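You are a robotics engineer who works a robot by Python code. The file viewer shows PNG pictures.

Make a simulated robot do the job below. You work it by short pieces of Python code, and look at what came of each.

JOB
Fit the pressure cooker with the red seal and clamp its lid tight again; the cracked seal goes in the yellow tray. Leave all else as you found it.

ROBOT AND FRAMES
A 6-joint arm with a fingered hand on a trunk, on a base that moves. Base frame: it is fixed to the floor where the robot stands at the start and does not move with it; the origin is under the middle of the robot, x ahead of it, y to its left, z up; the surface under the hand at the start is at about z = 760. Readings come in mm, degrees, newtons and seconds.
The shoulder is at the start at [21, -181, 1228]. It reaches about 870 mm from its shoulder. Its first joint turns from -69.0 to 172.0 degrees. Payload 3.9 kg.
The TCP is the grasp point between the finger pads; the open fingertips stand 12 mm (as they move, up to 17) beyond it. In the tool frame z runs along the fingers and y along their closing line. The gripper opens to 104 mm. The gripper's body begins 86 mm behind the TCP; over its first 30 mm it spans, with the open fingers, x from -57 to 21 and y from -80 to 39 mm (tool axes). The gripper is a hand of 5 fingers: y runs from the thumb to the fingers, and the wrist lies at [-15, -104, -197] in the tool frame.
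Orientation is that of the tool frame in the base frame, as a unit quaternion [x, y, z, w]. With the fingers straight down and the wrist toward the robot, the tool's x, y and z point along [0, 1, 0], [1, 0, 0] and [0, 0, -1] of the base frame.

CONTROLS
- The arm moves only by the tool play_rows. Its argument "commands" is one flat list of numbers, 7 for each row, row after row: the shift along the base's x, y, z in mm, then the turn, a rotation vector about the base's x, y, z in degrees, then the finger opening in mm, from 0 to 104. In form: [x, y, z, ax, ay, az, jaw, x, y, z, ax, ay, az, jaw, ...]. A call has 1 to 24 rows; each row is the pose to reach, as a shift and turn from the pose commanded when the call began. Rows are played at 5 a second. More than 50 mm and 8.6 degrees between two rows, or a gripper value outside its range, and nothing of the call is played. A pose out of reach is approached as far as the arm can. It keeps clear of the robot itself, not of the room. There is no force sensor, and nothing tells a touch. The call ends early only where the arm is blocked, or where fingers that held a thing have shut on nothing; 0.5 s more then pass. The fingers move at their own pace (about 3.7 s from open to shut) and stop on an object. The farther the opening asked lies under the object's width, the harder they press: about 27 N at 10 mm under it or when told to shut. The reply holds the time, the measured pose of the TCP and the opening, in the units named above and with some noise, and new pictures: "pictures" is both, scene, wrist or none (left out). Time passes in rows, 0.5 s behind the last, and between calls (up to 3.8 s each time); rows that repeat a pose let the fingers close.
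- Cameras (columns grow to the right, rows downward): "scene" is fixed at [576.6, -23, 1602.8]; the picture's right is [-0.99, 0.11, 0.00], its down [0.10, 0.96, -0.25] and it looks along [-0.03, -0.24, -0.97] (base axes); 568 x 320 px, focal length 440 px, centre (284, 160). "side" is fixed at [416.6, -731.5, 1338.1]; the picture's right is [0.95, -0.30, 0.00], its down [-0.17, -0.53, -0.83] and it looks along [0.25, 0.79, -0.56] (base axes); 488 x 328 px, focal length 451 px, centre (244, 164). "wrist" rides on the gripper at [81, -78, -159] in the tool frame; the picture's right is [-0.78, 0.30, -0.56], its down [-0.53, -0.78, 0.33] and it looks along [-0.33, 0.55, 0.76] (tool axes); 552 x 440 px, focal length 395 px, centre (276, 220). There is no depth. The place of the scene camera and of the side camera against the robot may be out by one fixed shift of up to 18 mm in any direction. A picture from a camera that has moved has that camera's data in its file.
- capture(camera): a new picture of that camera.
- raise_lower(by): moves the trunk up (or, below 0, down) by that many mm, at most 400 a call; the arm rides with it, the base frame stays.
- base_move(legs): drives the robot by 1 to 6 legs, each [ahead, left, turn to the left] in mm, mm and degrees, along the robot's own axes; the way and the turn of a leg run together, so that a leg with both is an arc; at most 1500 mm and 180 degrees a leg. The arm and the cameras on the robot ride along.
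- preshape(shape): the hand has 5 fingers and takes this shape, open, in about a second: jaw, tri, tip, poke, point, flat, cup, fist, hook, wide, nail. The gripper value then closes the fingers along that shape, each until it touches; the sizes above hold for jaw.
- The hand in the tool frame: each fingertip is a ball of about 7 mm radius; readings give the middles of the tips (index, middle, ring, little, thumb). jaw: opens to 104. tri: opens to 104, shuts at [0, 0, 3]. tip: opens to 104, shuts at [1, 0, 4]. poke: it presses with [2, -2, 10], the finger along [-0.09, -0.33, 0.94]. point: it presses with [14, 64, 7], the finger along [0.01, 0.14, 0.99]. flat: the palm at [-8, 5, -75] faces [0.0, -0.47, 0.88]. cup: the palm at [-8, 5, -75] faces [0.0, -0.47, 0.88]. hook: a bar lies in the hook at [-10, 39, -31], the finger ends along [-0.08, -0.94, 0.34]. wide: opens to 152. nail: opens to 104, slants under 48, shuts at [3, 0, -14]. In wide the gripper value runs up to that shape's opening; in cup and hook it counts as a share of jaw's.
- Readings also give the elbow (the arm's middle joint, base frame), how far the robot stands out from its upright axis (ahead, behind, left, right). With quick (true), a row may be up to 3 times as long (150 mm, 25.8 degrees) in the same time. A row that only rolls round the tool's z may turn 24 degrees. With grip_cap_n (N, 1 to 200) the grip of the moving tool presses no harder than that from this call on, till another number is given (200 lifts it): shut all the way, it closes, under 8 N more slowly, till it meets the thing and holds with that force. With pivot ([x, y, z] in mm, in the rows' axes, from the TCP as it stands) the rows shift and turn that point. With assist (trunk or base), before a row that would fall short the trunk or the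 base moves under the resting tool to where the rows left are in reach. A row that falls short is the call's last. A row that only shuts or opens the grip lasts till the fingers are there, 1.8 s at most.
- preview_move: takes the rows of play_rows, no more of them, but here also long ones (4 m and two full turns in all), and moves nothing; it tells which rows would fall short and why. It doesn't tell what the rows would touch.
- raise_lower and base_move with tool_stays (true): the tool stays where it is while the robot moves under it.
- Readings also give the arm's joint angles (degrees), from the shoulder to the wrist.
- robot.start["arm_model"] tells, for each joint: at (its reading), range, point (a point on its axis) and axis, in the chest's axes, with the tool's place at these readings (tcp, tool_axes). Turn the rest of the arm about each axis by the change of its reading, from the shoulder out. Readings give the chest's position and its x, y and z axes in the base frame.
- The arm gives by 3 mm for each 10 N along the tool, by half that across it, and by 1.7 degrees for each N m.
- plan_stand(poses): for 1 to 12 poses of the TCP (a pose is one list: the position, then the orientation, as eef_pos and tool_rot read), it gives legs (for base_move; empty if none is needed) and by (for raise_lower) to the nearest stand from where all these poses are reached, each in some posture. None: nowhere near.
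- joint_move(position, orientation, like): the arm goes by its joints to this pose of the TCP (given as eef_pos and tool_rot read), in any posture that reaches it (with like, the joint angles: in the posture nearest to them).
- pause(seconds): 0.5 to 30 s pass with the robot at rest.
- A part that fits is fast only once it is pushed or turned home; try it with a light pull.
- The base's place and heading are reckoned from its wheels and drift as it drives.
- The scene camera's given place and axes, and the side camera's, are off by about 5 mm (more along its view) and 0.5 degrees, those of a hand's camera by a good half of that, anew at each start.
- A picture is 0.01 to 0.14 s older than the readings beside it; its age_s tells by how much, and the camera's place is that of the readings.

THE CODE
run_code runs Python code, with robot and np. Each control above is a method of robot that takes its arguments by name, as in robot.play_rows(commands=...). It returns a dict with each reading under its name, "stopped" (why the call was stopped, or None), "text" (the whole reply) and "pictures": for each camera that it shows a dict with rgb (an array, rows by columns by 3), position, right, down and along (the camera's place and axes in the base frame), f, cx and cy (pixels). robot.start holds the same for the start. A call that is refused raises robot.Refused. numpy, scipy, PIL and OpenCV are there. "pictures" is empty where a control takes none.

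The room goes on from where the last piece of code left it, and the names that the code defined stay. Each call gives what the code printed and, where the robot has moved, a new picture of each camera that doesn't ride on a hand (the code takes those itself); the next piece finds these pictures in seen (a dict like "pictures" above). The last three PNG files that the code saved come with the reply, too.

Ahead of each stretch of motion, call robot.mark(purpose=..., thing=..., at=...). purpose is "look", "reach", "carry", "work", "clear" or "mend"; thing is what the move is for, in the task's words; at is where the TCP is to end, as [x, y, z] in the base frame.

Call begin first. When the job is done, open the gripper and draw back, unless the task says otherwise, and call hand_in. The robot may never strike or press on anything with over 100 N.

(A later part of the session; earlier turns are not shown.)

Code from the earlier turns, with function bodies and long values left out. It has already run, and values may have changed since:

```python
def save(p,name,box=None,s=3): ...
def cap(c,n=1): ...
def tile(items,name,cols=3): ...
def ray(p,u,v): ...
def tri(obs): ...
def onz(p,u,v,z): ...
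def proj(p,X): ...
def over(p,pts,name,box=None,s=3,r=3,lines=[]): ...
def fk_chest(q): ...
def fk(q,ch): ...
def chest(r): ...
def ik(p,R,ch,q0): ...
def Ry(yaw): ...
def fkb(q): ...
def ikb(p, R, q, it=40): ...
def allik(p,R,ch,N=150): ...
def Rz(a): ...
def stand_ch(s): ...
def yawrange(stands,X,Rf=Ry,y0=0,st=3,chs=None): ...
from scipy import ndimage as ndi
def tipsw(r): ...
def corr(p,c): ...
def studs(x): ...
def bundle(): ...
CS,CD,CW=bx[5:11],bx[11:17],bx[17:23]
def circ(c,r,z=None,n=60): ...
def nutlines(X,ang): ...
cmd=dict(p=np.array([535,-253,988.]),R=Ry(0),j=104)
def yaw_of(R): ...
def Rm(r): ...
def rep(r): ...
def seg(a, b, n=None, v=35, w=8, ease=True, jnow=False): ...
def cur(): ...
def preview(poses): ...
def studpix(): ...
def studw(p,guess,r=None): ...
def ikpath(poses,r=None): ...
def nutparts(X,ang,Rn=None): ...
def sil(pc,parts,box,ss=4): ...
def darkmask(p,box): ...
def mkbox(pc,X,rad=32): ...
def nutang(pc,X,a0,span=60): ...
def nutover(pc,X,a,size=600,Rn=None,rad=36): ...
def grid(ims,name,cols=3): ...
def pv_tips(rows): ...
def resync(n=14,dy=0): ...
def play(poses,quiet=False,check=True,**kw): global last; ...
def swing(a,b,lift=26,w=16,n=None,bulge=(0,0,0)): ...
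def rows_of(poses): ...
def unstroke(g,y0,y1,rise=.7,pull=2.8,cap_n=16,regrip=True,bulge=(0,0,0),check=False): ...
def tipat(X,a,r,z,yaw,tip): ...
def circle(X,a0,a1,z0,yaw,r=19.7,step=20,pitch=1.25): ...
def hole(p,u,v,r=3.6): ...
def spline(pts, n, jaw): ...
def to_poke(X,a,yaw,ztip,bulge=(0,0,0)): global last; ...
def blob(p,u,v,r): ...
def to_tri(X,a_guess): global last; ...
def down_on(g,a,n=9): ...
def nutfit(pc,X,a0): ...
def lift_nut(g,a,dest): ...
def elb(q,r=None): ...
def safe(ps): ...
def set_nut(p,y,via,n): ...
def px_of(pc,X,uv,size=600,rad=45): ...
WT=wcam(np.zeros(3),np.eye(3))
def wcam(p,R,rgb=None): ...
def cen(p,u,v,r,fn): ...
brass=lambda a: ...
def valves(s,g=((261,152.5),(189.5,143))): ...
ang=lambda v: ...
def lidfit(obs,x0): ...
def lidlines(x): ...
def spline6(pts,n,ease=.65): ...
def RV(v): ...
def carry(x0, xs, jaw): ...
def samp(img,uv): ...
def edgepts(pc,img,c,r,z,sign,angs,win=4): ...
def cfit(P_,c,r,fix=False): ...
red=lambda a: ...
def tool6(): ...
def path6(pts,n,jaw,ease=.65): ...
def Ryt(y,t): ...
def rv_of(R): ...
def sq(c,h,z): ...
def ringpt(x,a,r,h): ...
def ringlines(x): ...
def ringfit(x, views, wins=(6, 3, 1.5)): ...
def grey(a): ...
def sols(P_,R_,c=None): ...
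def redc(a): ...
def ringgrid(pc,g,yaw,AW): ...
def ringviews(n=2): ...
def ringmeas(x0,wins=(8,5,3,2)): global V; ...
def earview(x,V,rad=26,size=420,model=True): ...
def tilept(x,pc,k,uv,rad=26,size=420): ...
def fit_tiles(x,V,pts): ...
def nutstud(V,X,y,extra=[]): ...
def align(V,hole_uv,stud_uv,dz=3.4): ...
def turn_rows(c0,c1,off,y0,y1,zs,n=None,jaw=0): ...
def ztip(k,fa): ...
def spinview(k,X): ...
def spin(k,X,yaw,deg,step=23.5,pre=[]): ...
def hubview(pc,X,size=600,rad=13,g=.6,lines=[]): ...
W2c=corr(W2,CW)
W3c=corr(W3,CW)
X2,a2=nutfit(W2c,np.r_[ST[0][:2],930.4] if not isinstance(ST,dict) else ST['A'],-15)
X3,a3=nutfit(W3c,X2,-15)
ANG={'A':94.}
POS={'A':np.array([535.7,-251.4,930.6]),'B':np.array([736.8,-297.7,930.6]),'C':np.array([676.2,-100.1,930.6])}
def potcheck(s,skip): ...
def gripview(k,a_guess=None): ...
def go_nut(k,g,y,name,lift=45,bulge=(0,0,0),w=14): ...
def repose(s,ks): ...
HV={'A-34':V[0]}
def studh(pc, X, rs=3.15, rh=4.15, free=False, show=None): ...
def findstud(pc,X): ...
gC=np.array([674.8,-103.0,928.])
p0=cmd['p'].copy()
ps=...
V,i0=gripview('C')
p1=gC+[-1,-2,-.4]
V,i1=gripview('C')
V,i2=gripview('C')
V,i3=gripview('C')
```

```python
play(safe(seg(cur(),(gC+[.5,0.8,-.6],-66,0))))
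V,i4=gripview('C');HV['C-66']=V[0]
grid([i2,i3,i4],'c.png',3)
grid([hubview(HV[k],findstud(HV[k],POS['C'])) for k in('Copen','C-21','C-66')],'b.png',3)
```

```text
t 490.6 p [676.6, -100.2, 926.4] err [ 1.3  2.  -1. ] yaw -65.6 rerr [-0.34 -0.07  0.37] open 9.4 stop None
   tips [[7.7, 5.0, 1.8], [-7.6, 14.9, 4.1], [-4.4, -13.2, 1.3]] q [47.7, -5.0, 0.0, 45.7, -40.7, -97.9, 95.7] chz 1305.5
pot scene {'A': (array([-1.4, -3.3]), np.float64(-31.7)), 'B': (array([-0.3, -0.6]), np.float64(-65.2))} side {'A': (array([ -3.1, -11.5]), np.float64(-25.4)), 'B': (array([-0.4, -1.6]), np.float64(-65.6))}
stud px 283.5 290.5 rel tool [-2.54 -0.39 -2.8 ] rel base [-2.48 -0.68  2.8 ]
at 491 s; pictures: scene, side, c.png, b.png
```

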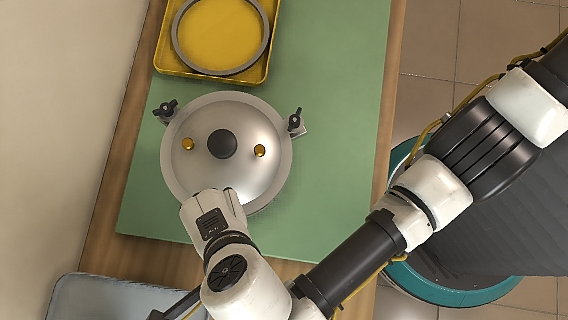

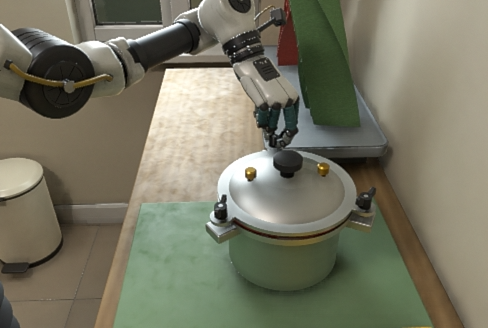

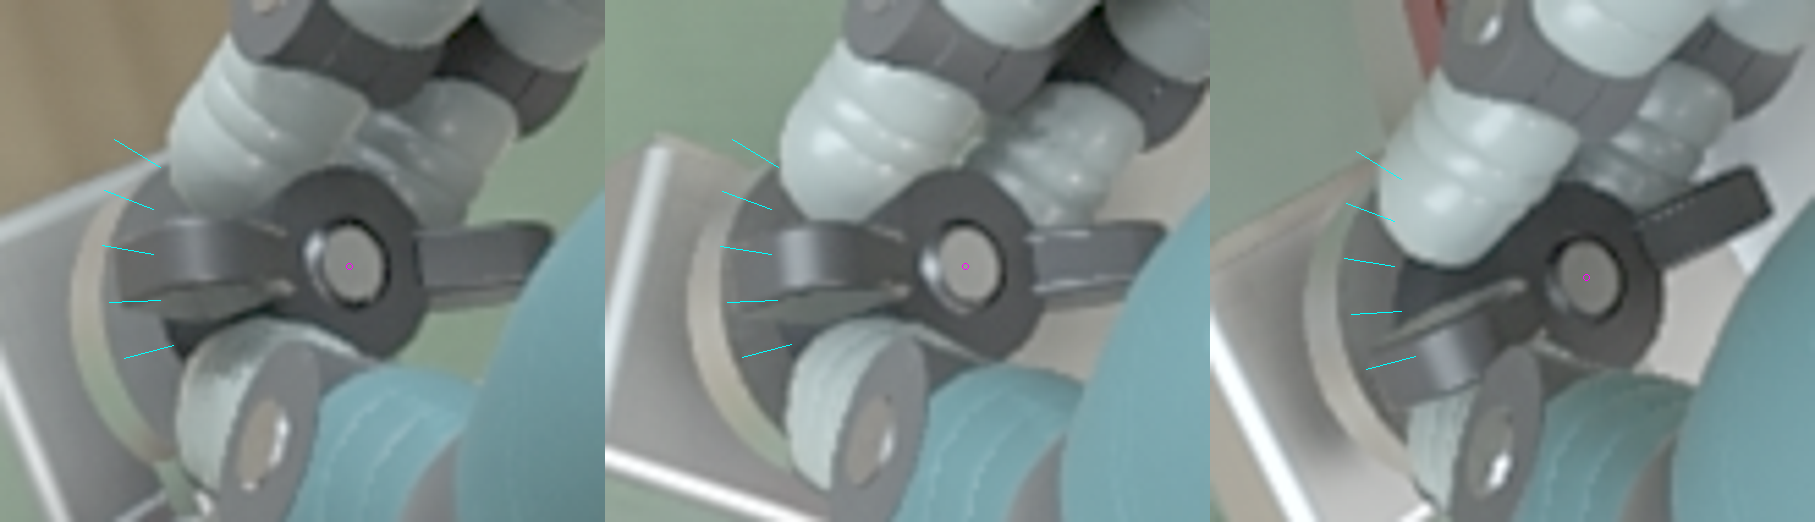

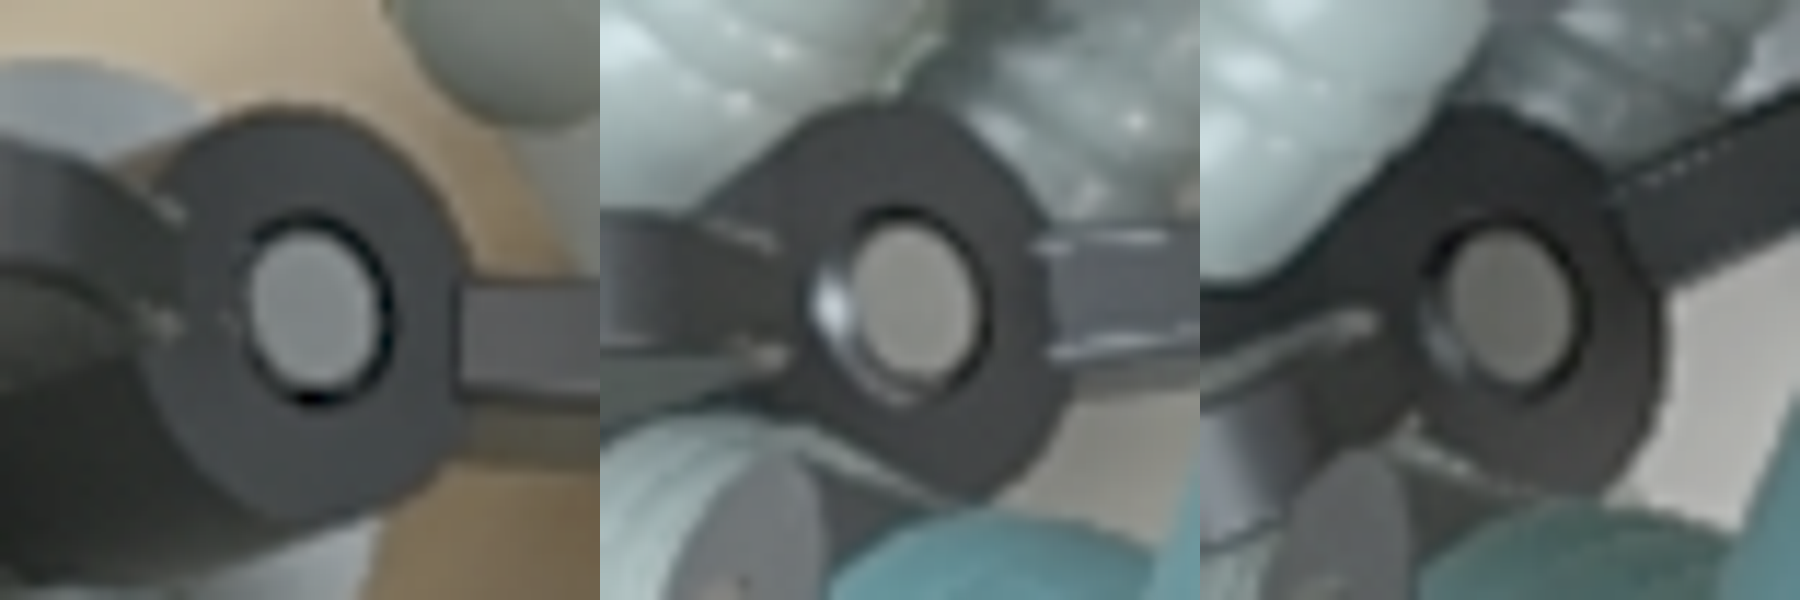

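```python
ANG['C']=-16.
robot.mark(purpose='reach',thing='far wing nut',at=[737,-299,928])
play([(cmd['p'],cmd['R'],37)])
HV['Cend']=corr(cap('wrist',6),CW)
V=ringviews(3);repose(V[1],'AB')
gB=POS['B']+[-2.8,-1.5,-2.2]
p0=cmd['p'].copy()
ps=path6([(p0+[0,0,30],-65),((705,-150,978),-25),((735,-230,978),35),(gB+[1,16,38],70),(gB+[0,1,20],77),(gB+[0,0,4],77),(gB,77)],20,37,ease=.75)
print(np.c_[[p for p,_,_ in ps],ikpath(ps)][-6:])
play(safe(ps),quick=True)
V,i0=gripview('B');HV['Bopen']=corr(cap('wrist',6),CW)
grid([i0,hubview(HV['Cend'],findstud(HV['Cend'],POS['C'])),hubview(HV['Bopen'],findstud(HV['Bopen'],POS['B']))],'c.png',3)
```

```text
t 492.2 p [673.9, -101.5, 928.6] err [-1.4  0.7  1.2] yaw -66.2 rerr [-0.3   0.29 -0.23] open 37.4 stop None
   tips [[9.1, 26.6, 3.8], [-8.5, 26.0, 3.7], [0.3, -26.9, 3.5]] q [48.1, -4.9, 0.0, 45.0, -40.4, -98.3, 96.1] chz 1305.1
rot 0.87962600833422 {'A': array([ 536.24, -258.08,  930.4 ]), 'B': array([ 738.51, -298.99,  930.4 ]), 'C': array([ 672.65, -103.08,  930.4 ])} {'A': np.float64(-31.511647132203592), 'B': np.float64(-65.43416143547275), 'C': np.float64(-15.12037399166578)}
[[ 736.36 -259.79  974.22   55.38   36.27   37.54   71.38   53.59  -80.13  -35.07    0.  ]
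 [ 736.63 -272.43  970.53   63.22   39.49   38.56   64.99   58.08  -82.88  -46.35    0.  ]
 [ 736.71 -284.3   966.27   69.9    43.27   38.89   57.86   60.22  -85.8   -56.7     0.  ]
 [ 735.85 -297.46  953.72   76.28   48.04   38.54   47.81   60.27  -87.96  -68.48    0.  ]
 [ 735.71 -300.29  939.09   77.     49.31   37.91   43.26   59.56  -86.69  -72.19    0.  ]
 [ 735.71 -300.49  928.2    77.     50.09   37.34   40.23   58.96  -85.36  -74.22    0.  ]]
t 496.7 p [736.1, -299.5, 927.8] err [ 0.39  0.99 -0.4 ] yaw 77.0 rerr [0.15 0.33 0.03] open 37.4 stop None
   tips [[9.1, 26.6, 3.8], [-8.5, 26.0, 3.7], [0.3, -26.9, 3.5]] q [48.6, 37.3, 0.0, 43.7, 59.3, -86.1, -71.9] chz 1304.4
pot scene {'A': (array([-0.4,  0.3]), np.float64(-29.6)), 'C': (array([0.2, 0.2]), np.float64(-13.8))} side {'A': (array([-1.6, -6.5]), np.float64(-25.3)), 'C': (array([-0.1, -0.8]), np.float64(-15.8))}
stud px 277.5 288.5 rel tool [ 0.94 -1.16 -2.8 ] rel base [-1.17 -0.92  2.8 ]
at 497 s; pictures: scene, side, c.png
```

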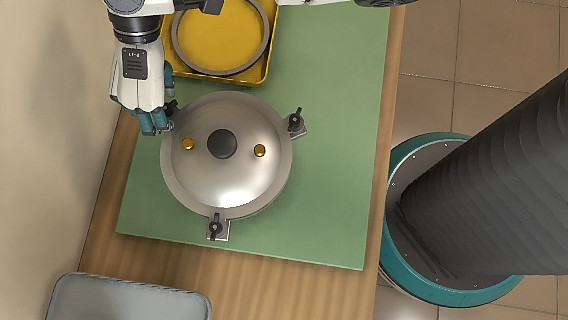

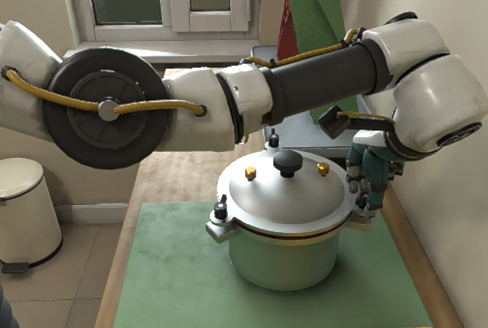

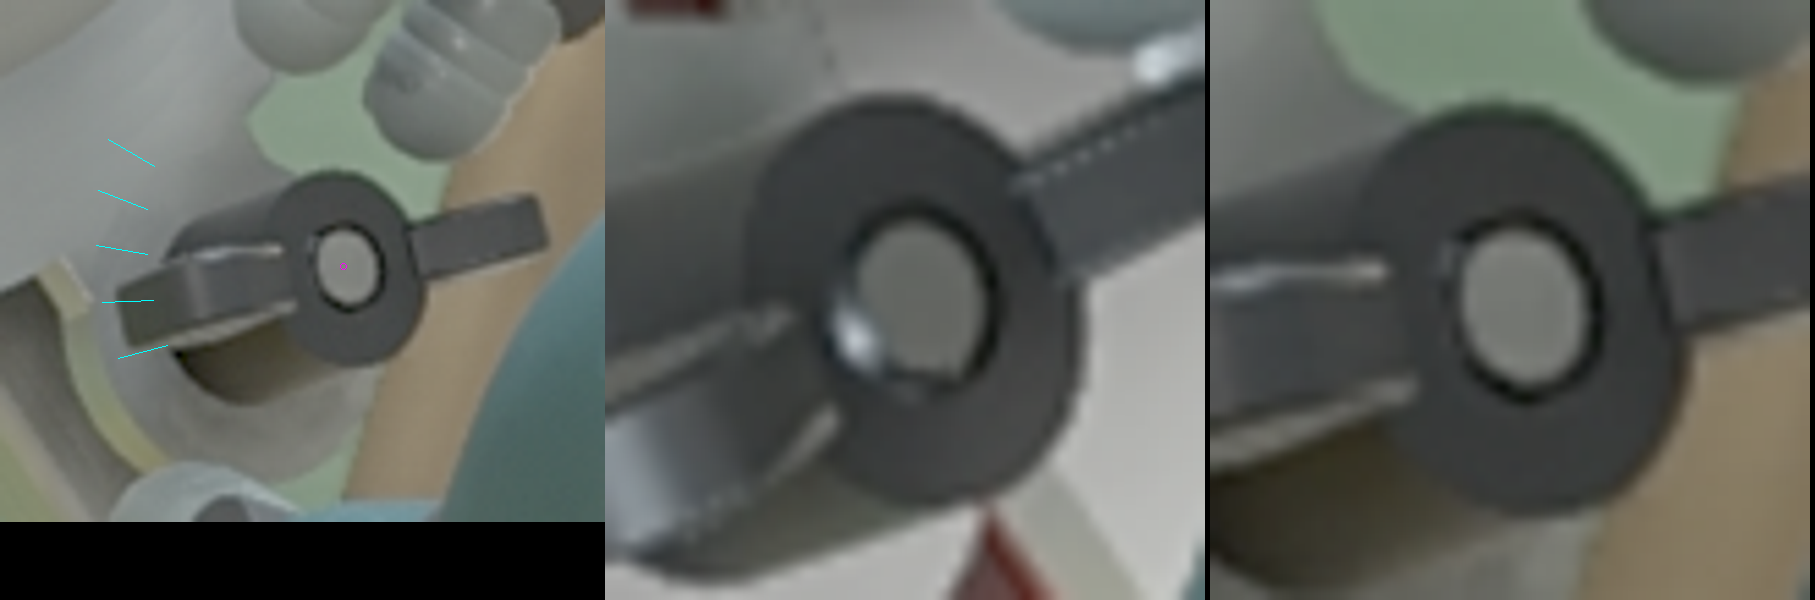

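```python
robot.mark(purpose='work',thing='far wing nut',at=gB.tolist())
play([(cmd['p'],cmd['R'],0)],grip_cap_n=22)
V,i1=gripview('B')
play(safe(seg(cur(),(POS['B']+[-1.2,-.4,-2.6],-50,0))),check=False)
V,i2=gripview('B')
grid([i0,i1,i2],'c.png',3)
```

```text
t 498.8 p [734.7, -300.9, 928.0] err [-1.01 -0.41 -0.2 ] yaw 76.9 rerr [ 0.15  0.33 -0.1 ] open 13.9 stop None
   tips [[8.5, 8.8, 3.0], [-8.0, 14.6, 3.9], [1.5, -10.9, 2.0]] q [48.4, 37.3, 0.0, 43.7, 59.3, -86.1, -71.8] chz 1305.1
pot scene {'A': (array([-0.3,  0.4]), np.float64(-30.6)), 'C': (array([0.2, 0.1]), np.float64(-13.8))} side {'A': (array([-1.5, -5.6]), np.float64(-26.3)), 'C': (array([-0.2, -0.8]), np.float64(-18.9))}
stud px 281.5 287.5 rel tool [-0.98  0.44 -2.8 ] rel base [1.05 0.21 2.8 ]
t 502.7 p [738.5, -299.8, 927.6] err [ 1.19 -0.41 -0.2 ] yaw -49.8 rerr [-0.14 -0.29  0.24] open 11.8 stop None
   tips [[7.5, 5.6, 2.2], [-7.6, 17.0, 3.2], [-3.8, -10.0, 1.7]] q [36.2, 18.6, 0.0, 63.0, -20.1, -86.8, 69.5] chz 1304.6
pot scene {'A': (array([0.8, 6.5]), np.float64(-70.1)), 'C': (array([ 6.7, -4. ]), np.float64(-15.8))} side {'A': (array([-2.1, -4.5]), np.float64(-28.1)), 'C': (array([ 6.2, -5.6]), np.float64(-17.0))}
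stud px 286.5 287.5 rel tool [-3.63  1.87 -2.8 ] rel base [-1.58 -3.77  2.8 ]
at 503 s; pictures: scene, side, c.png
```

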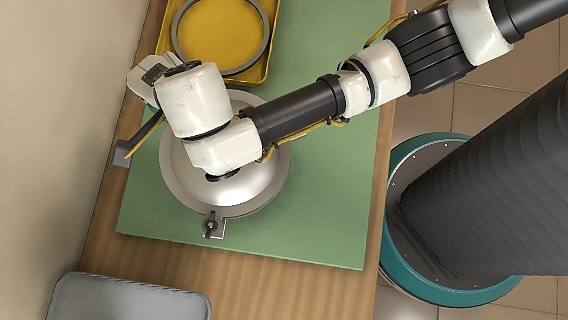

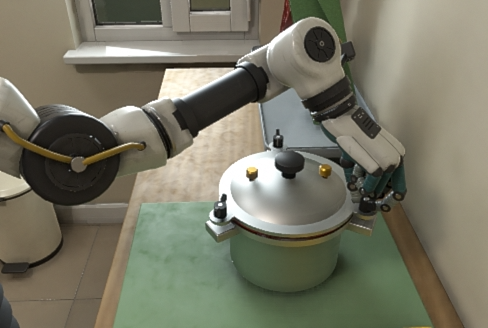

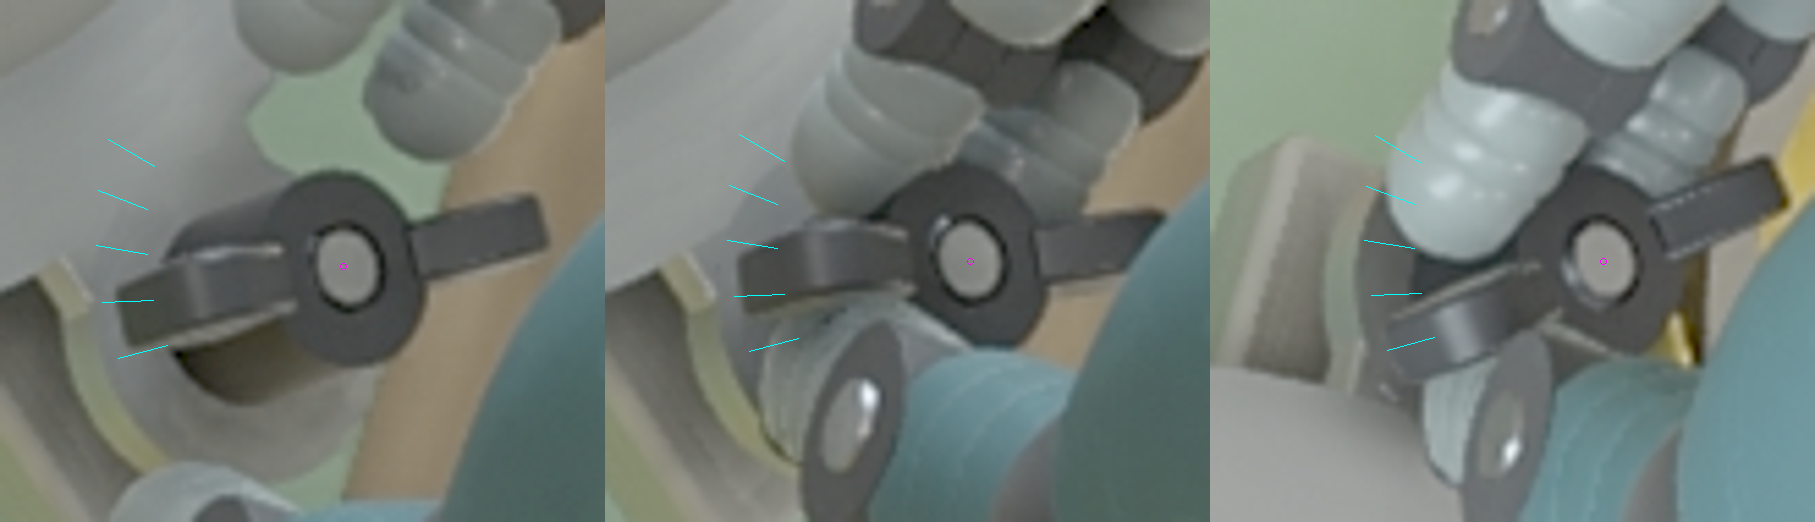

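```python
HV['B-50']=corr(cap('wrist',6),CW)
def studh2(pc,X):
    G=pc['rgb'].astype(float).mean(2);Gs=ndi.spline_filter(G,3)
    def prof(X,a,rs):
        Pq=X+np.c_[np.cos(a)*rs,np.sin(a)*rs,0*rs];uv=proj(pc,Pq)
        return ndi.map_coordinates(Gs,[uv[:,1]-.5,uv[:,0]-.5],order=3,prefilter=False)
    d=X-pc['position'];az=np.arctan2(d[1],d[0]);T=np.linalg.norm(d[:2])/-d[2]
    for it in range(4):
        an=az+np.radians(np.arange(-100,101,10));rs=np.arange(1.5,4.6,.02)
        e=np.array([rs[np.argmin(np.gradient(prof(X,a,rs)))] for a in an])
        co=np.linalg.lstsq(np.c_[np.cos(an),np.sin(an)],e-3.2,rcond=None)[0];X=X+np.r_[co,0]
    an=az+np.radians(np.arange(-40,41,5));rs=np.arange(1.5,6.5,.02)
    p=np.mean([prof(X,a,rs) for a in an],0);hub=p[rs>5.2].mean();top=p[rs<2.3].mean()
    m=(rs>3.4)&(rs<5.2);edge=rs[m][np.argmax(np.gradient(p)[m])]
    # near side: outer edge of the chamfer
    return dict(T=round(T,2),edge=round(edge,2),h=round((4.2-edge)/T,2),dark=round(np.clip(1-p/hub,0,1)[(rs>3)&(rs<5)].sum()*.02,3),top=round(top),hub=round(hub),r=round(e.mean(),2)),p/hub
for nm,pc,X in [('W2',W2c,X2),('W3',W3c,X3)]+[(k,HV[k],None) for k in HV]:
    if X is None: X=onz(pc,279,288,930.4)
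    print(nm,studh2(pc,findstud(pc,X))[0])
ks=['Aopen','Copen','Cend','Bopen','B-50']
grid([hubview(W3c,findstud(W3c,X3),size=500,rad=8)]+[hubview(HV[k],findstud(HV[k],onz(HV[k],279,288,930.4)),size=500,rad=8) for k in ks],'c.png',3)
```

```text
W2 {'T': np.float64(0.51), 'edge': np.float64(4.46), 'h': np.float64(-0.51), 'dark': np.float64(0.574), 'top': 108, 'hub': 40, 'r': np.float64(3.18)}
W3 {'T': np.float64(0.72), 'edge': np.float64(4.54), 'h': np.float64(-0.47), 'dark': np.float64(0.724), 'top': 78, 'hub': 31, 'r': np.float64(3.17)}
A-34 {'T': np.float64(0.76), 'edge': np.float64(4.22), 'h': np.float64(-0.03), 'dark': np.float64(0.382), 'top': 84, 'hub': 25, 'r': np.float64(3.18)}
A-60 {'T': np.float64(0.74), 'edge': np.float64(4.24), 'h': np.float64(-0.05), 'dark': np.float64(0.434), 'top': 54, 'hub': 18, 'r': np.float64(3.18)}
Aopen {'T': np.float64(0.74), 'edge': np.float64(4.28), 'h': np.float64(-0.11), 'dark': np.float64(0.437), 'top': 57, 'hub': 20, 'r': np.float64(3.17)}
Copen {'T': np.float64(0.72), 'edge': np.float64(4.3), 'h': np.float64(-0.14), 'dark': np.float64(0.647), 'top': 87, 'hub': 29, 'r': np.float64(3.18)}
C-21 {'T': np.float64(0.74), 'edge': np.float64(4.24), 'h': np.float64(-0.05), 'dark': np.float64(0.304), 'top': 94, 'hub': 28, 'r': np.float64(3.18)}
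C-66 {'T': np.float64(0.76), 'edge': np.float64(4.24), 'h': np.float64(-0.05), 'dark': np.float64(0.399), 'top': 57, 'hub': 16, 'r': np.float64(3.18)}
Cend {'T': np.float64(0.74), 'edge': np.float64(4.24), 'h': np.float64(-0.05), 'dark': np.float64(0.627), 'top': 55, 'hub': 21, 'r': np.float64(3.19)}
Bopen {'T': np.float64(0.73), 'edge': np.float64(4.34), 'h': np.float64(-0.19), 'dark': np.float64(0.599), 'top': 68, 'hub': 20, 'r': np.float64(3.19)}
B-50 {'T': np.float64(0.77), 'edge': np.float64(4.2), 'h': np.float64(-0.0), 'dark': np.float64(0.327), 'top': 87, 'hub': 24, 'r': np.float64(3.2)}
at 503 s; pictures: c.png
```

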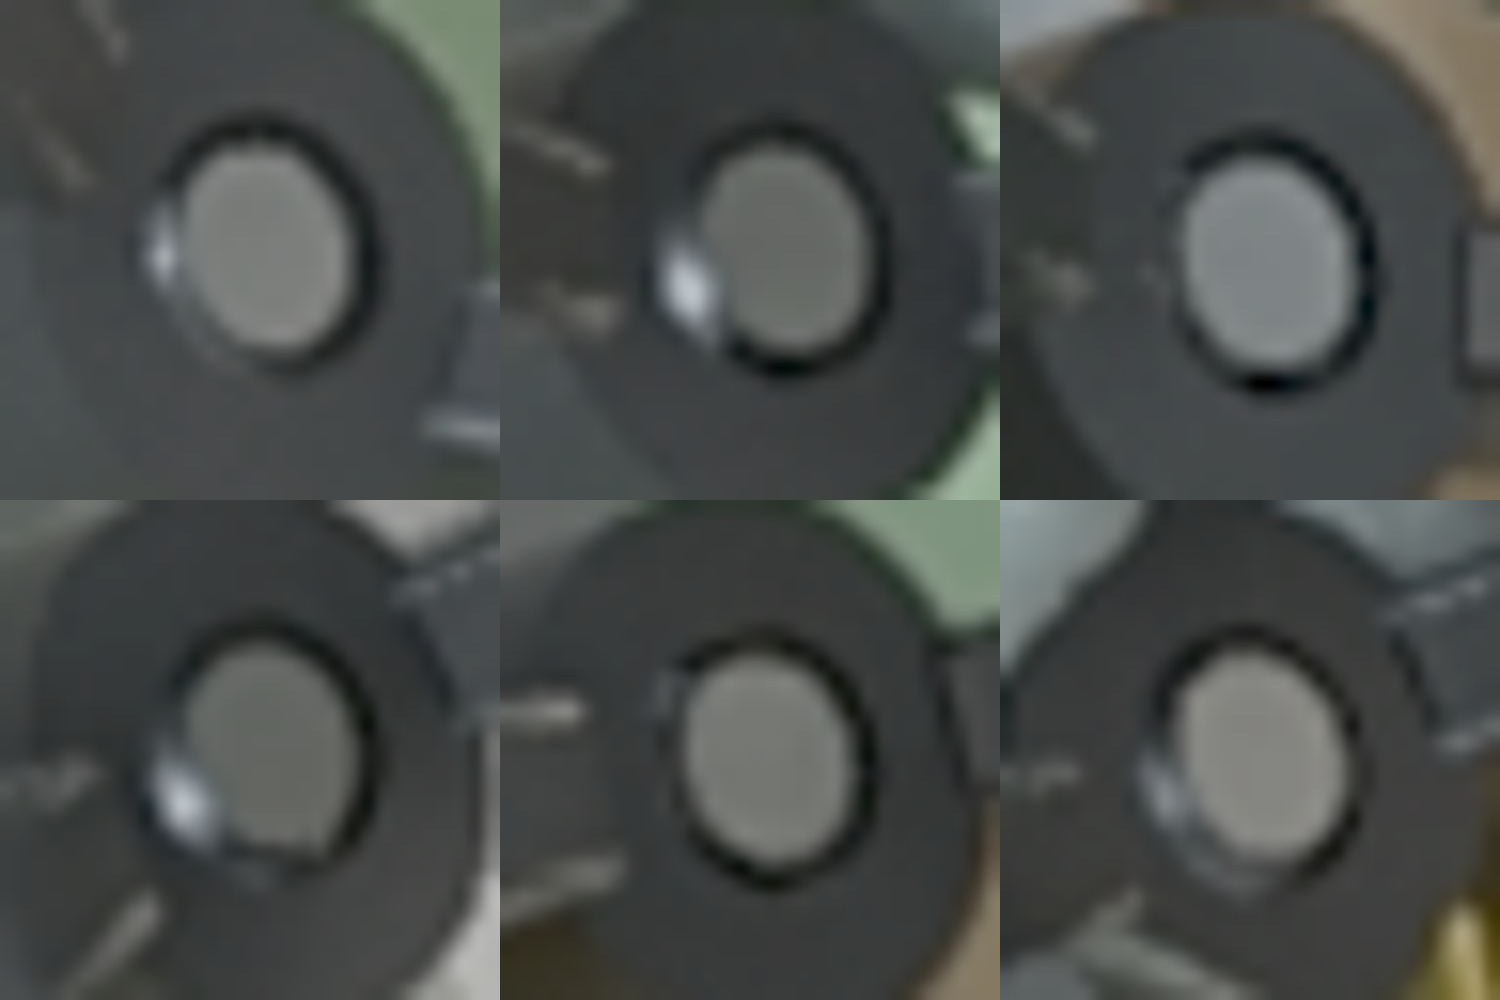

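```python
off=np.array([-3.3,1.5,0]);c0=(cmd['p']+cmd['R']@off)[:2]
play(safe(turn_rows(c0,c0,off,-50,-75,[927.8])))
V,i3=gripview('B')
grid([i1,i2,i3],'c.png',3)
```

```text
t 504.1 p [737.5, -301.2, 928.7] err [-1.04 -0.84  0.9 ] yaw -74.6 rerr [-0.44 -0.17  0.4 ] open 11.4 stop None
   tips [[8.0, 5.1, 2.1], [-6.8, 18.3, 4.1], [-5.8, -9.9, 1.1]] q [47.1, 15.8, 0.0, 44.2, -26.9, -93.6, 91.7] chz 1304.8
pot scene {'A': (array([ 17. , -10.7]), np.float64(-79.9)), 'C': (array([ 7.6, -5.5]), np.float64(-17.7))} side {'A': (array([-2.3,  1.1]), np.float64(-28.9)), 'C': (array([ 7.9, -5.3]), np.float64(-18.5))}
stud px 287.5 285.5 rel tool [-3.83  3.11 -2.8 ] rel base [-2.89 -4.    2.8 ]
at 504 s; pictures: scene, side, c.png
```

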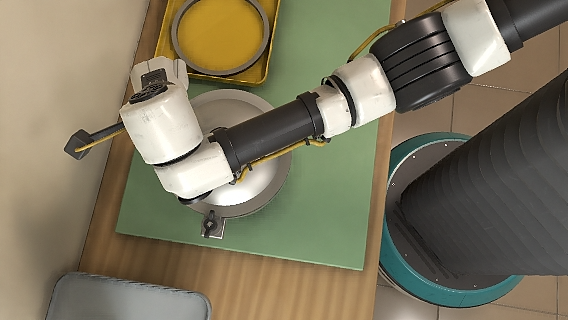

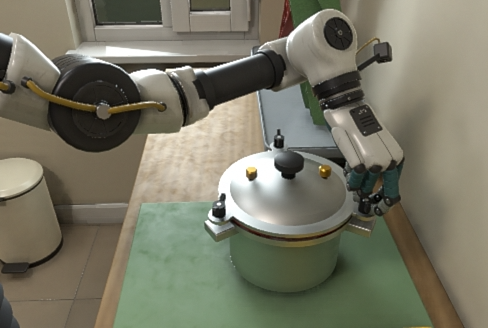

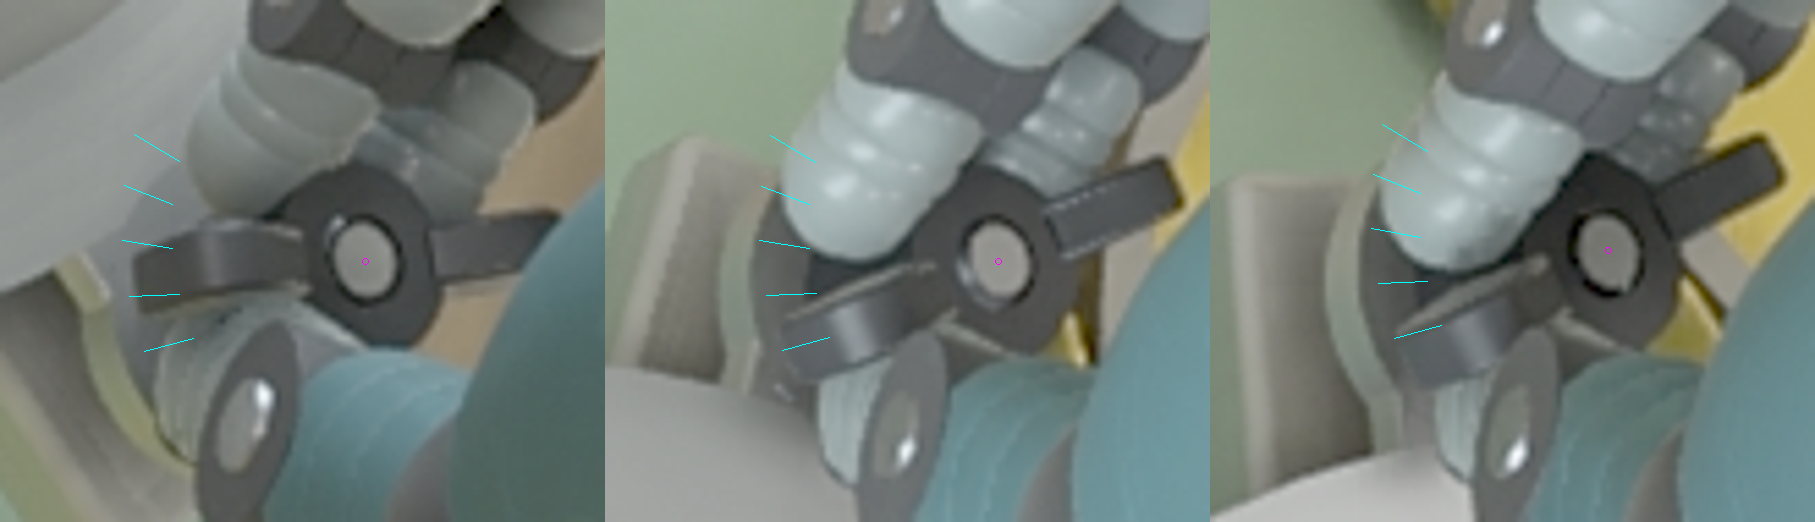

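```python
ims=[]
for nm in ['W3','W4','W5','W6','W7','W8','W9','W10']:
    p_=globals()[nm];pc=corr(p_,CW)
    M=np.array([pc['right'],pc['down'],pc['along']]).T@np.array([WT['right'],WT['down'],WT['along']])
    tp=pc['position']-M@WT['position']
    try: hh=studh2(pc,findstud(pc,onz(pc,279,288,930.4) if tp[2]<936 else X2))[0]['h']
    except Exception as e: hh=None
    print(nm,round(yaw_of(M),1),tp,hh)
    q=dict(pc);q['rgb']=(255*(pc['rgb']/255.)**.5).astype(np.uint8)
    ims.append(over(q,[],None,(215,240,325,335),4.2))
grid(ims,'c.png',4)
```

```text
W3 -14.8 [ 532.68 -254.1   929.34] -0.47
W4 -14.8 [ 532.76 -253.3   929.33] -0.44
W5 45.1 [ 535.53 -252.62  930.16] -0.56
W6 127.3 [ 533.39 -246.91  931.01] -0.69
W7 127.2 [ 531.2  -249.97  929.59] -0.6
W8 -61.8 [ 529.52 -253.83  930.31] -0.97
W9 125.2 [ 530.72 -248.3   931.61] -1.34
W10 125.2 [ 530.18 -249.44  930.52] -1.21
at 504 s; pictures: c.png
```

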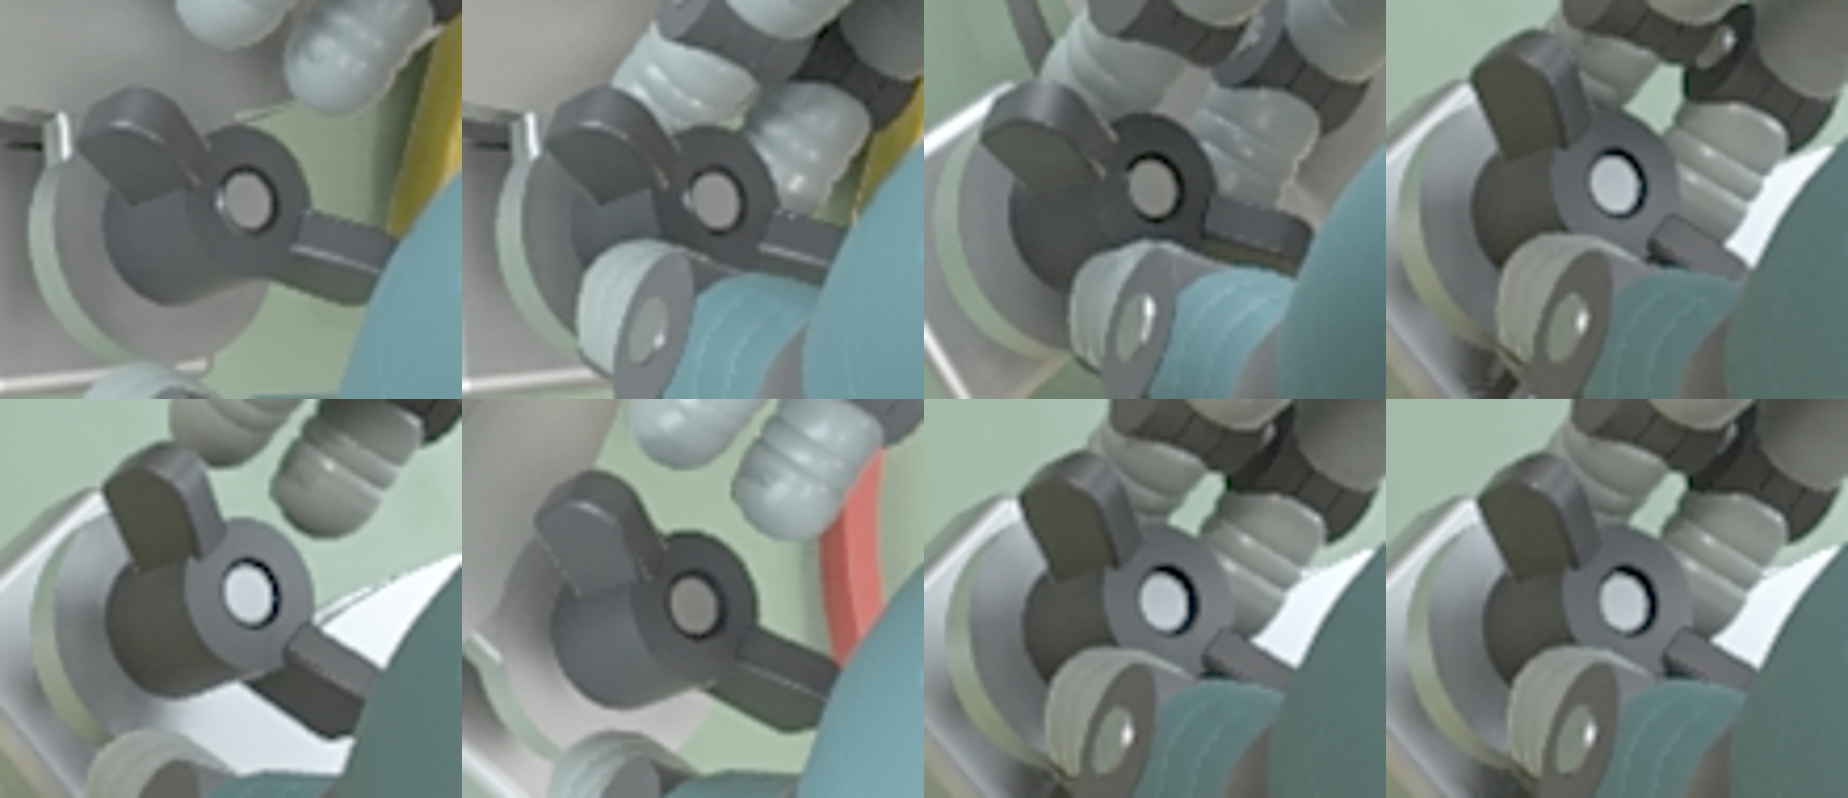

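```python
def studh3(pc,X):
    G=np.sqrt(pc['rgb'].astype(float).mean(2))**2;Gs=ndi.spline_filter(G,3)
    def prof(X,a,rs):
        Pq=X+np.c_[np.cos(a)*rs,np.sin(a)*rs,0*rs];uv=proj(pc,Pq)
        return ndi.map_coordinates(Gs,[uv[:,1]-.5,uv[:,0]-.5],order=3,prefilter=False)
    d=X-pc['position'];az=np.arctan2(d[1],d[0]);T=np.linalg.norm(d[:2])/-d[2]
    for it in range(4):
        an=az+np.radians(np.arange(-100,101,10));rs=np.arange(1.5,4.6,.02)
        e=np.array([rs[np.argmin(np.gradient(prof(X,a,rs)))] for a in an])
        co=np.linalg.lstsq(np.c_[np.cos(an),np.sin(an)],e-3.17,rcond=None)[0];X=X+np.r_[co,0]
    da=np.radians(np.arange(-85,86,5));rs=np.arange(7.3,10.3,.02);E=[]
    for a in da:
        p=prof(X,az+a,rs);g=np.gradient(p);i=g.argmax()
        if p[-10:].mean()-p[:10].mean()>25 and 15<i<len(rs)-15: E.append((a,rs[i]))
    E=np.array(E);hs=(9-E[:,1])/np.cos(E[:,0])/T;w_=np.cos(E[:,0])**2
    return round((hs*w_).sum()/w_.sum(),2),[(int(round(np.degrees(a))),round(r,2)) for a,r in E[::2].tolist()]
for nm,pc,X in [('W2',W2c,X2)]+[(n_,corr(globals()[n_],CW),None) for n_ in('W3','W4','W7','W8')]+[(k,HV[k],None) for k in ('Aopen','A-60','Copen','C-21','Cend','Bopen','B-50')]:
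    if X is None: X=onz(pc,279,288,930.4)
    print(nm,*studh3(pc,findstud(pc,X)))
```

```text
W2 -0.29 [(-65, 9.74), (-30, 9.28), (-20, 9.16), (-10, 9.06), (0, 9.16), (10, 9.16), (20, 9.08), (35, 9.06), (45, 9.06), (55, 9.14), (65, 8.92), (75, 8.98), (85, 8.96)]
W3 -0.39 [(-50, 9.56), (-15, 9.16), (-5, 9.32), (5, 9.16), (15, 9.3), (25, 9.24), (35, 9.2), (45, 9.16), (55, 9.1), (65, 8.96), (75, 9.36), (85, 9.02)]
W4 -0.34 [(-85, 8.98), (-75, 9.86), (-20, 9.32), (-10, 9.06), (0, 9.14), (10, 9.2), (20, 9.14), (30, 9.1), (55, 9.28), (65, 9.02), (75, 9.04), (85, 9.04)]
W7 -0.79 [(-35, 9.48), (-25, 9.42), (-15, 9.6), (-5, 9.52), (5, 9.52), (15, 9.56), (25, 9.5), (35, 9.46), (45, 9.4), (55, 9.24), (65, 9.32), (75, 9.18), (85, 9.08)]
W8 -0.7 [(-30, 9.4), (-20, 9.42), (-10, 9.64), (0, 9.62), (10, 9.48), (20, 9.52), (30, 9.38), (40, 9.32), (50, 9.28), (60, 9.24), (70, 9.0), (80, 8.98)]
Aopen 0.18 [(-85, 8.88), (-75, 8.9), (-65, 8.86), (-55, 8.9), (-45, 9.0), (5, 8.82), (55, 8.88), (65, 9.0), (75, 8.94), (85, 8.98)]
A-60 0.4 [(-75, 8.76), (-65, 8.78), (-55, 8.74), (-45, 9.82), (5, 8.5), (15, 8.56), (25, 8.66), (35, 8.68), (75, 8.94), (85, 8.82)]
Copen 0.53 [(-85, 8.92), (-75, 9.0), (-65, 8.92), (-30, 7.7), (-20, 7.7), (-5, 8.9), (5, 8.88), (15, 8.98), (25, 8.9), (35, 8.92), (45, 8.92), (55, 8.94), (65, 8.94), (75, 8.82), (85, 8.92)]
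C-21 0.52 [(-85, 8.82), (-75, 8.88), (-65, 8.86), (-55, 8.76), (-45, 9.0), (-25, 7.68), (10, 8.64), (20, 8.58), (30, 8.56), (40, 8.6), (70, 9.04), (80, 8.96)]
Cend 0.33 [(-85, 8.9), (-75, 8.84), (-65, 8.8), (-55, 8.84), (-45, 8.74), (-35, 8.84), (-25, 8.76), (-15, 8.84), (-5, 7.64), (30, 8.8), (40, 8.78), (50, 8.8), (60, 8.82), (70, 8.98), (80, 8.96)]
Bopen 0.08 [(-85, 9.04), (-75, 8.98), (-65, 8.96), (-55, 8.9), (-45, 8.94), (-35, 9.02), (-25, 9.18), (15, 8.8), (25, 8.86), (35, 8.88), (45, 8.96), (55, 8.94), (65, 8.9), (75, 8.88), (85, 8.92)]
B-50 0.56 [(-65, 8.78), (25, 8.96), (35, 8.6), (45, 8.64), (55, 8.66), (65, 8.8)]
at 504 s; pictures: none, as the robot has not moved
```

```python
ANG['B']=-24.
robot.mark(purpose='reach',thing='near wing nut',at=[535,-254,928])
play([(cmd['p'],cmd['R'],37)])
HV['Bend']=corr(cap('wrist',6),CW)
V=ringviews(3)
XCn,aCn=nutfit(V[1],POS['C']+[7.5,-5.5,0],-17);print(XCn,aCn)
print(nutfit(V[2],POS['A']+[-2,3,0],-33), findstud(HV['Bend'],onz(HV['Bend'],286,286,930.4)))
gA=np.array([533.5,-256.5,928.2])
p0=cmd['p'].copy()
ps=path6([(p0+[0,0,30],-74),((695,-297,980),-25),((615,-272,980),52),((556,-250,968),104),(gA+[1,1,26],120)],20,34,ease=.55)
print(np.c_[[p for p,_,_ in ps],ikpath(ps)][8:])
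play(safe(ps),quick=True)
V=ringviews(3)
POS['C']=XCn;POS['B']=np.array([736,-306,930.4]);ANG['C']=aCn
for k in 'BC': print(k,nutfit(V[1],POS[k],ANG[k]))
XAw,aAw=nutfit(V[0],gA+[1,1,2.2],146);print(XAw,aAw)
pcw=wcam(cmd['p'],cmd['R'],V[0]['rgb']);XAc,_=nutfit(pcw,gA+[1,1,2.2],146);print('cmd frame',XAc,findstud(pcw,XAc))
grid([nutover(V[0],XAw,aAw)],'c.png',3)
```

```text
t 505.8 p [738.0, -299.2, 928.5] err [-0.54  1.16  0.7 ] yaw -75.2 rerr [-0.34 -0.04 -0.18] open 36.1 stop None
   tips [[9.4, 25.3, 3.4], [-8.1, 25.8, 3.3], [0.3, -27.1, 2.7]] q [47.4, 15.7, 0.0, 43.8, -26.8, -93.8, 92.3] chz 1305.8
[ 680.21 -108.55  930.4 ] -17.388708564817623
(array([ 533.08, -259.9 ,  930.4 ]), np.float64(-29.531830244407946)) [ 735.46 -308.58  930.4 ]
[[ 664.06 -289.66  980.      6.05   11.34   39.6   105.44   22.39  -81.27   32.17    0.  ]
 [ 650.25 -284.86  980.     19.25    6.65   46.43  108.63   34.21  -74.88   24.58    0.  ]
 [ 636.16 -279.65  980.     32.45    2.9    53.01  110.31   46.25  -68.44   14.97    0.  ]
 [ 622.13 -274.49  980.     45.44    0.74   58.26  110.67   58.34  -63.93    2.77    0.  ]
 [ 608.47 -269.45  979.81   58.01    0.74   61.08  109.91   69.52  -63.28  -11.3     0.  ]
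 [ 595.45 -263.09  978.34   69.96    2.96   60.63  108.36   77.7   -67.29  -25.12    0.  ]
 [ 583.07 -256.95  975.84   81.1     5.97   58.4   106.53   82.74  -73.81  -36.94    0.  ]
 [ 571.37 -252.43  972.74   91.28    8.77   55.77  104.81   85.64  -80.82  -46.62    0.  ]
 [ 560.5  -250.22  969.44  100.36   10.93   53.43  103.41   87.32  -87.31  -54.52    0.  ]
 [ 550.59 -250.52  965.53  108.22   12.32   51.62  102.36   88.31  -92.78  -61.06    0.  ]
 [ 541.73 -252.89  959.57  114.78   12.91   50.21  101.55   88.74  -97.05  -66.62    0.  ]
 [ 534.5  -255.5   954.2   120.     13.17   49.11  101.01   88.79 -100.38  -70.99    0.  ]]
t 510.8 p [534.3, -255.8, 954.0] err [-0.2 -0.3 -0.2] yaw 119.7 rerr [ 0.36 -0.02 -0.34] open 33.0 stop None
   tips [[7.4, 23.6, 4.2], [-8.5, 24.5, 4.0], [0.7, -25.0, 2.4]] q [12.8, 49.3, 0.0, 102.2, 88.9, -99.9, -69.8] chz 1305.6
B (array([ 734.36, -307.02,  930.4 ]), np.float64(-19.966109228710543))
C (array([ 680.58, -107.87,  930.4 ]), np.float64(-17.243580070869047))
[ 532.44 -257.41  930.4 ] 147.21192124818077
cmd frame [ 534.36 -258.9   930.4 ] [ 534.58 -257.38  930.4 ]
at 511 s; pictures: scene, side, c.png
```

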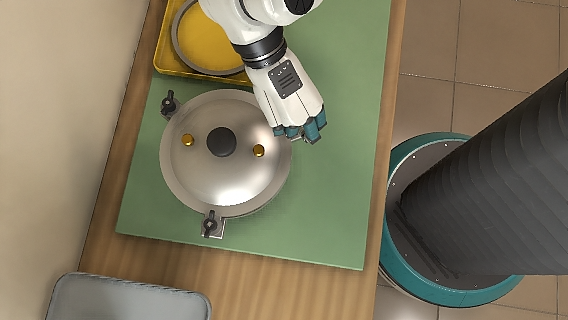

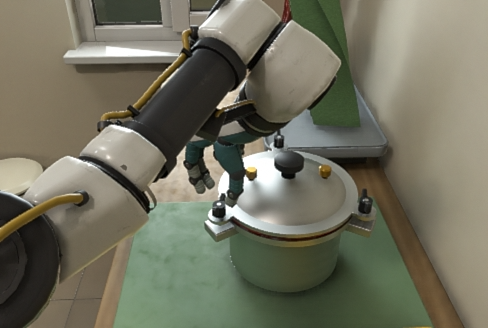

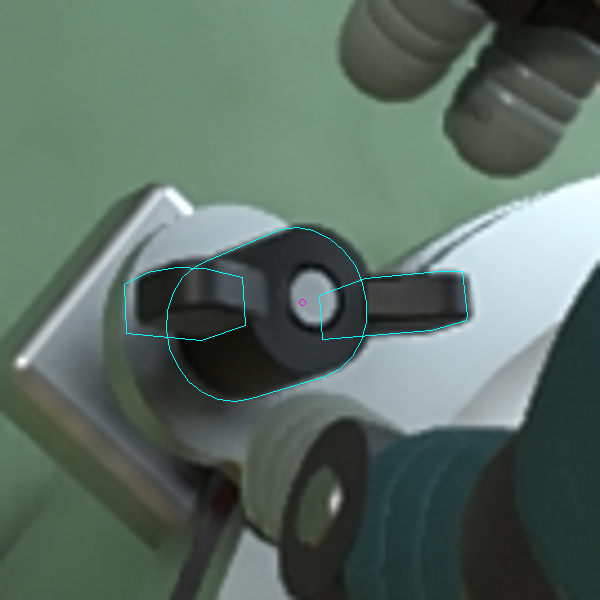

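```python
POS['B']=np.array([734.4,-307.0,930.4]);POS['C']=np.array([680.6,-107.9,930.4]);POS['A']=np.array([535,-254.5,930.4]);ANG['B']=-20.
gA=np.array([534.7,-256.8,928.2])
play(safe(seg(cur(),(gA,122,32),n=4)),check=False)
V,i0=gripview('A')
Xs_=findstud(wcam(cmd['p'],cmd['R'],V[0]['rgb']),gA+[0,0,2.8]);dd=(Xs_-cmd['p']-cmd['R']@[.5,-.6,0])*[1,1,0];print(dd)
robot.mark(purpose='work',thing='near wing nut',at=gA.tolist())
if np.linalg.norm(dd)>1.8:
    assert np.linalg.norm(dd)<5
    gA=gA+.7*dd;play([(gA,cmd['R'],28),(gA,cmd['R'],0)],grip_cap_n=22,check=False)
else: play([(cmd['p'],cmd['R'],0)],grip_cap_n=22)
V,i1=gripview('A')
play(safe(seg(cur(),(gA+[0,1,-.2],60,0))),check=False)
V,i2=gripview('A')
grid([i0,i1,i2],'c.png',3)
```

```text
t 512.0 p [535.9, -256.7, 927.3] err [ 1.2  0.1 -0.9] yaw 121.7 rerr [ 0.44  0.13 -0.31] open 32.6 stop None
   tips [[7.7, 23.7, 3.3], [-8.5, 24.5, 4.0], [0.7, -25.0, 2.4]] q [13.0, 45.6, 0.0, 98.5, 85.3, -101.6, -75.0] chz 1305.6
pot scene {'B': (array([ 0.1, -0.1]), np.float64(-20.2)), 'C': (array([-0.1,  0. ]), np.float64(-17.3))} side {'B': (array([ 0.3, -0.6]), np.float64(-19.6)), 'C': (array([-25.3, -15.4]), np.float64(41.0))}
stud px 277.5 286.5 rel tool [ 1.28 -0.23 -2.8 ] rel base [-0.96 -0.88  2.8 ]
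[-0.86 -0.1   0.  ]
t 513.8 p [532.9, -257.6, 927.1] err [-1.8 -0.8 -1.1] yaw 121.8 rerr [ 0.3  0.2 -0.2] open 9.0 stop None
   tips [[8.0, 9.0, 3.3], [-10.0, 13.5, 3.9], [-0.2, -12.4, 2.0]] q [12.8, 45.8, 0.0, 98.5, 85.4, -101.6, -75.1] chz 1305.6
pot scene {'B': (array([-0.2, -0. ]), np.float64(-18.9)), 'C': (array([-0.1, -0.3]), np.float64(-17.3))} side {'B': (array([-0. , -1.1]), np.float64(-19.6)), 'C': (array([-25.9, -18.9]), np.float64(44.6))}
stud px 281.5 287.5 rel tool [-0.98  0.44 -2.8 ] rel base [0.6  0.89 2.8 ]
t 516.1 p [529.8, -255.6, 927.3] err [-4.9  0.2 -0.7] yaw 60.7 rerr [0.59 0.43 0.71] open 5.9 stop None
   tips [[5.2, -6.0, -2.0], [-7.8, 16.6, 4.7], [-13.0, -10.7, 1.2]] q [-17.9, 64.3, 0.0, 121.4, 61.3, -49.9, -3.2] chz 1305.8
pot scene {'B': (array([ 4.8, -0.9]), np.float64(-19.4)), 'C': (array([ 2.8, -1.1]), np.float64(-16.2))} side {'B': (array([ 4.7, -2.4]), np.float64(-20.8)), 'C': (array([ 2.1, -2.9]), np.float64(-18.6))}
stud px 290.5 291.5 rel tool [-6.46  1.15 -2.8 ] rel base [ 6.16 -2.23  2.8 ]
at 516 s; pictures: scene, side, c.png
```

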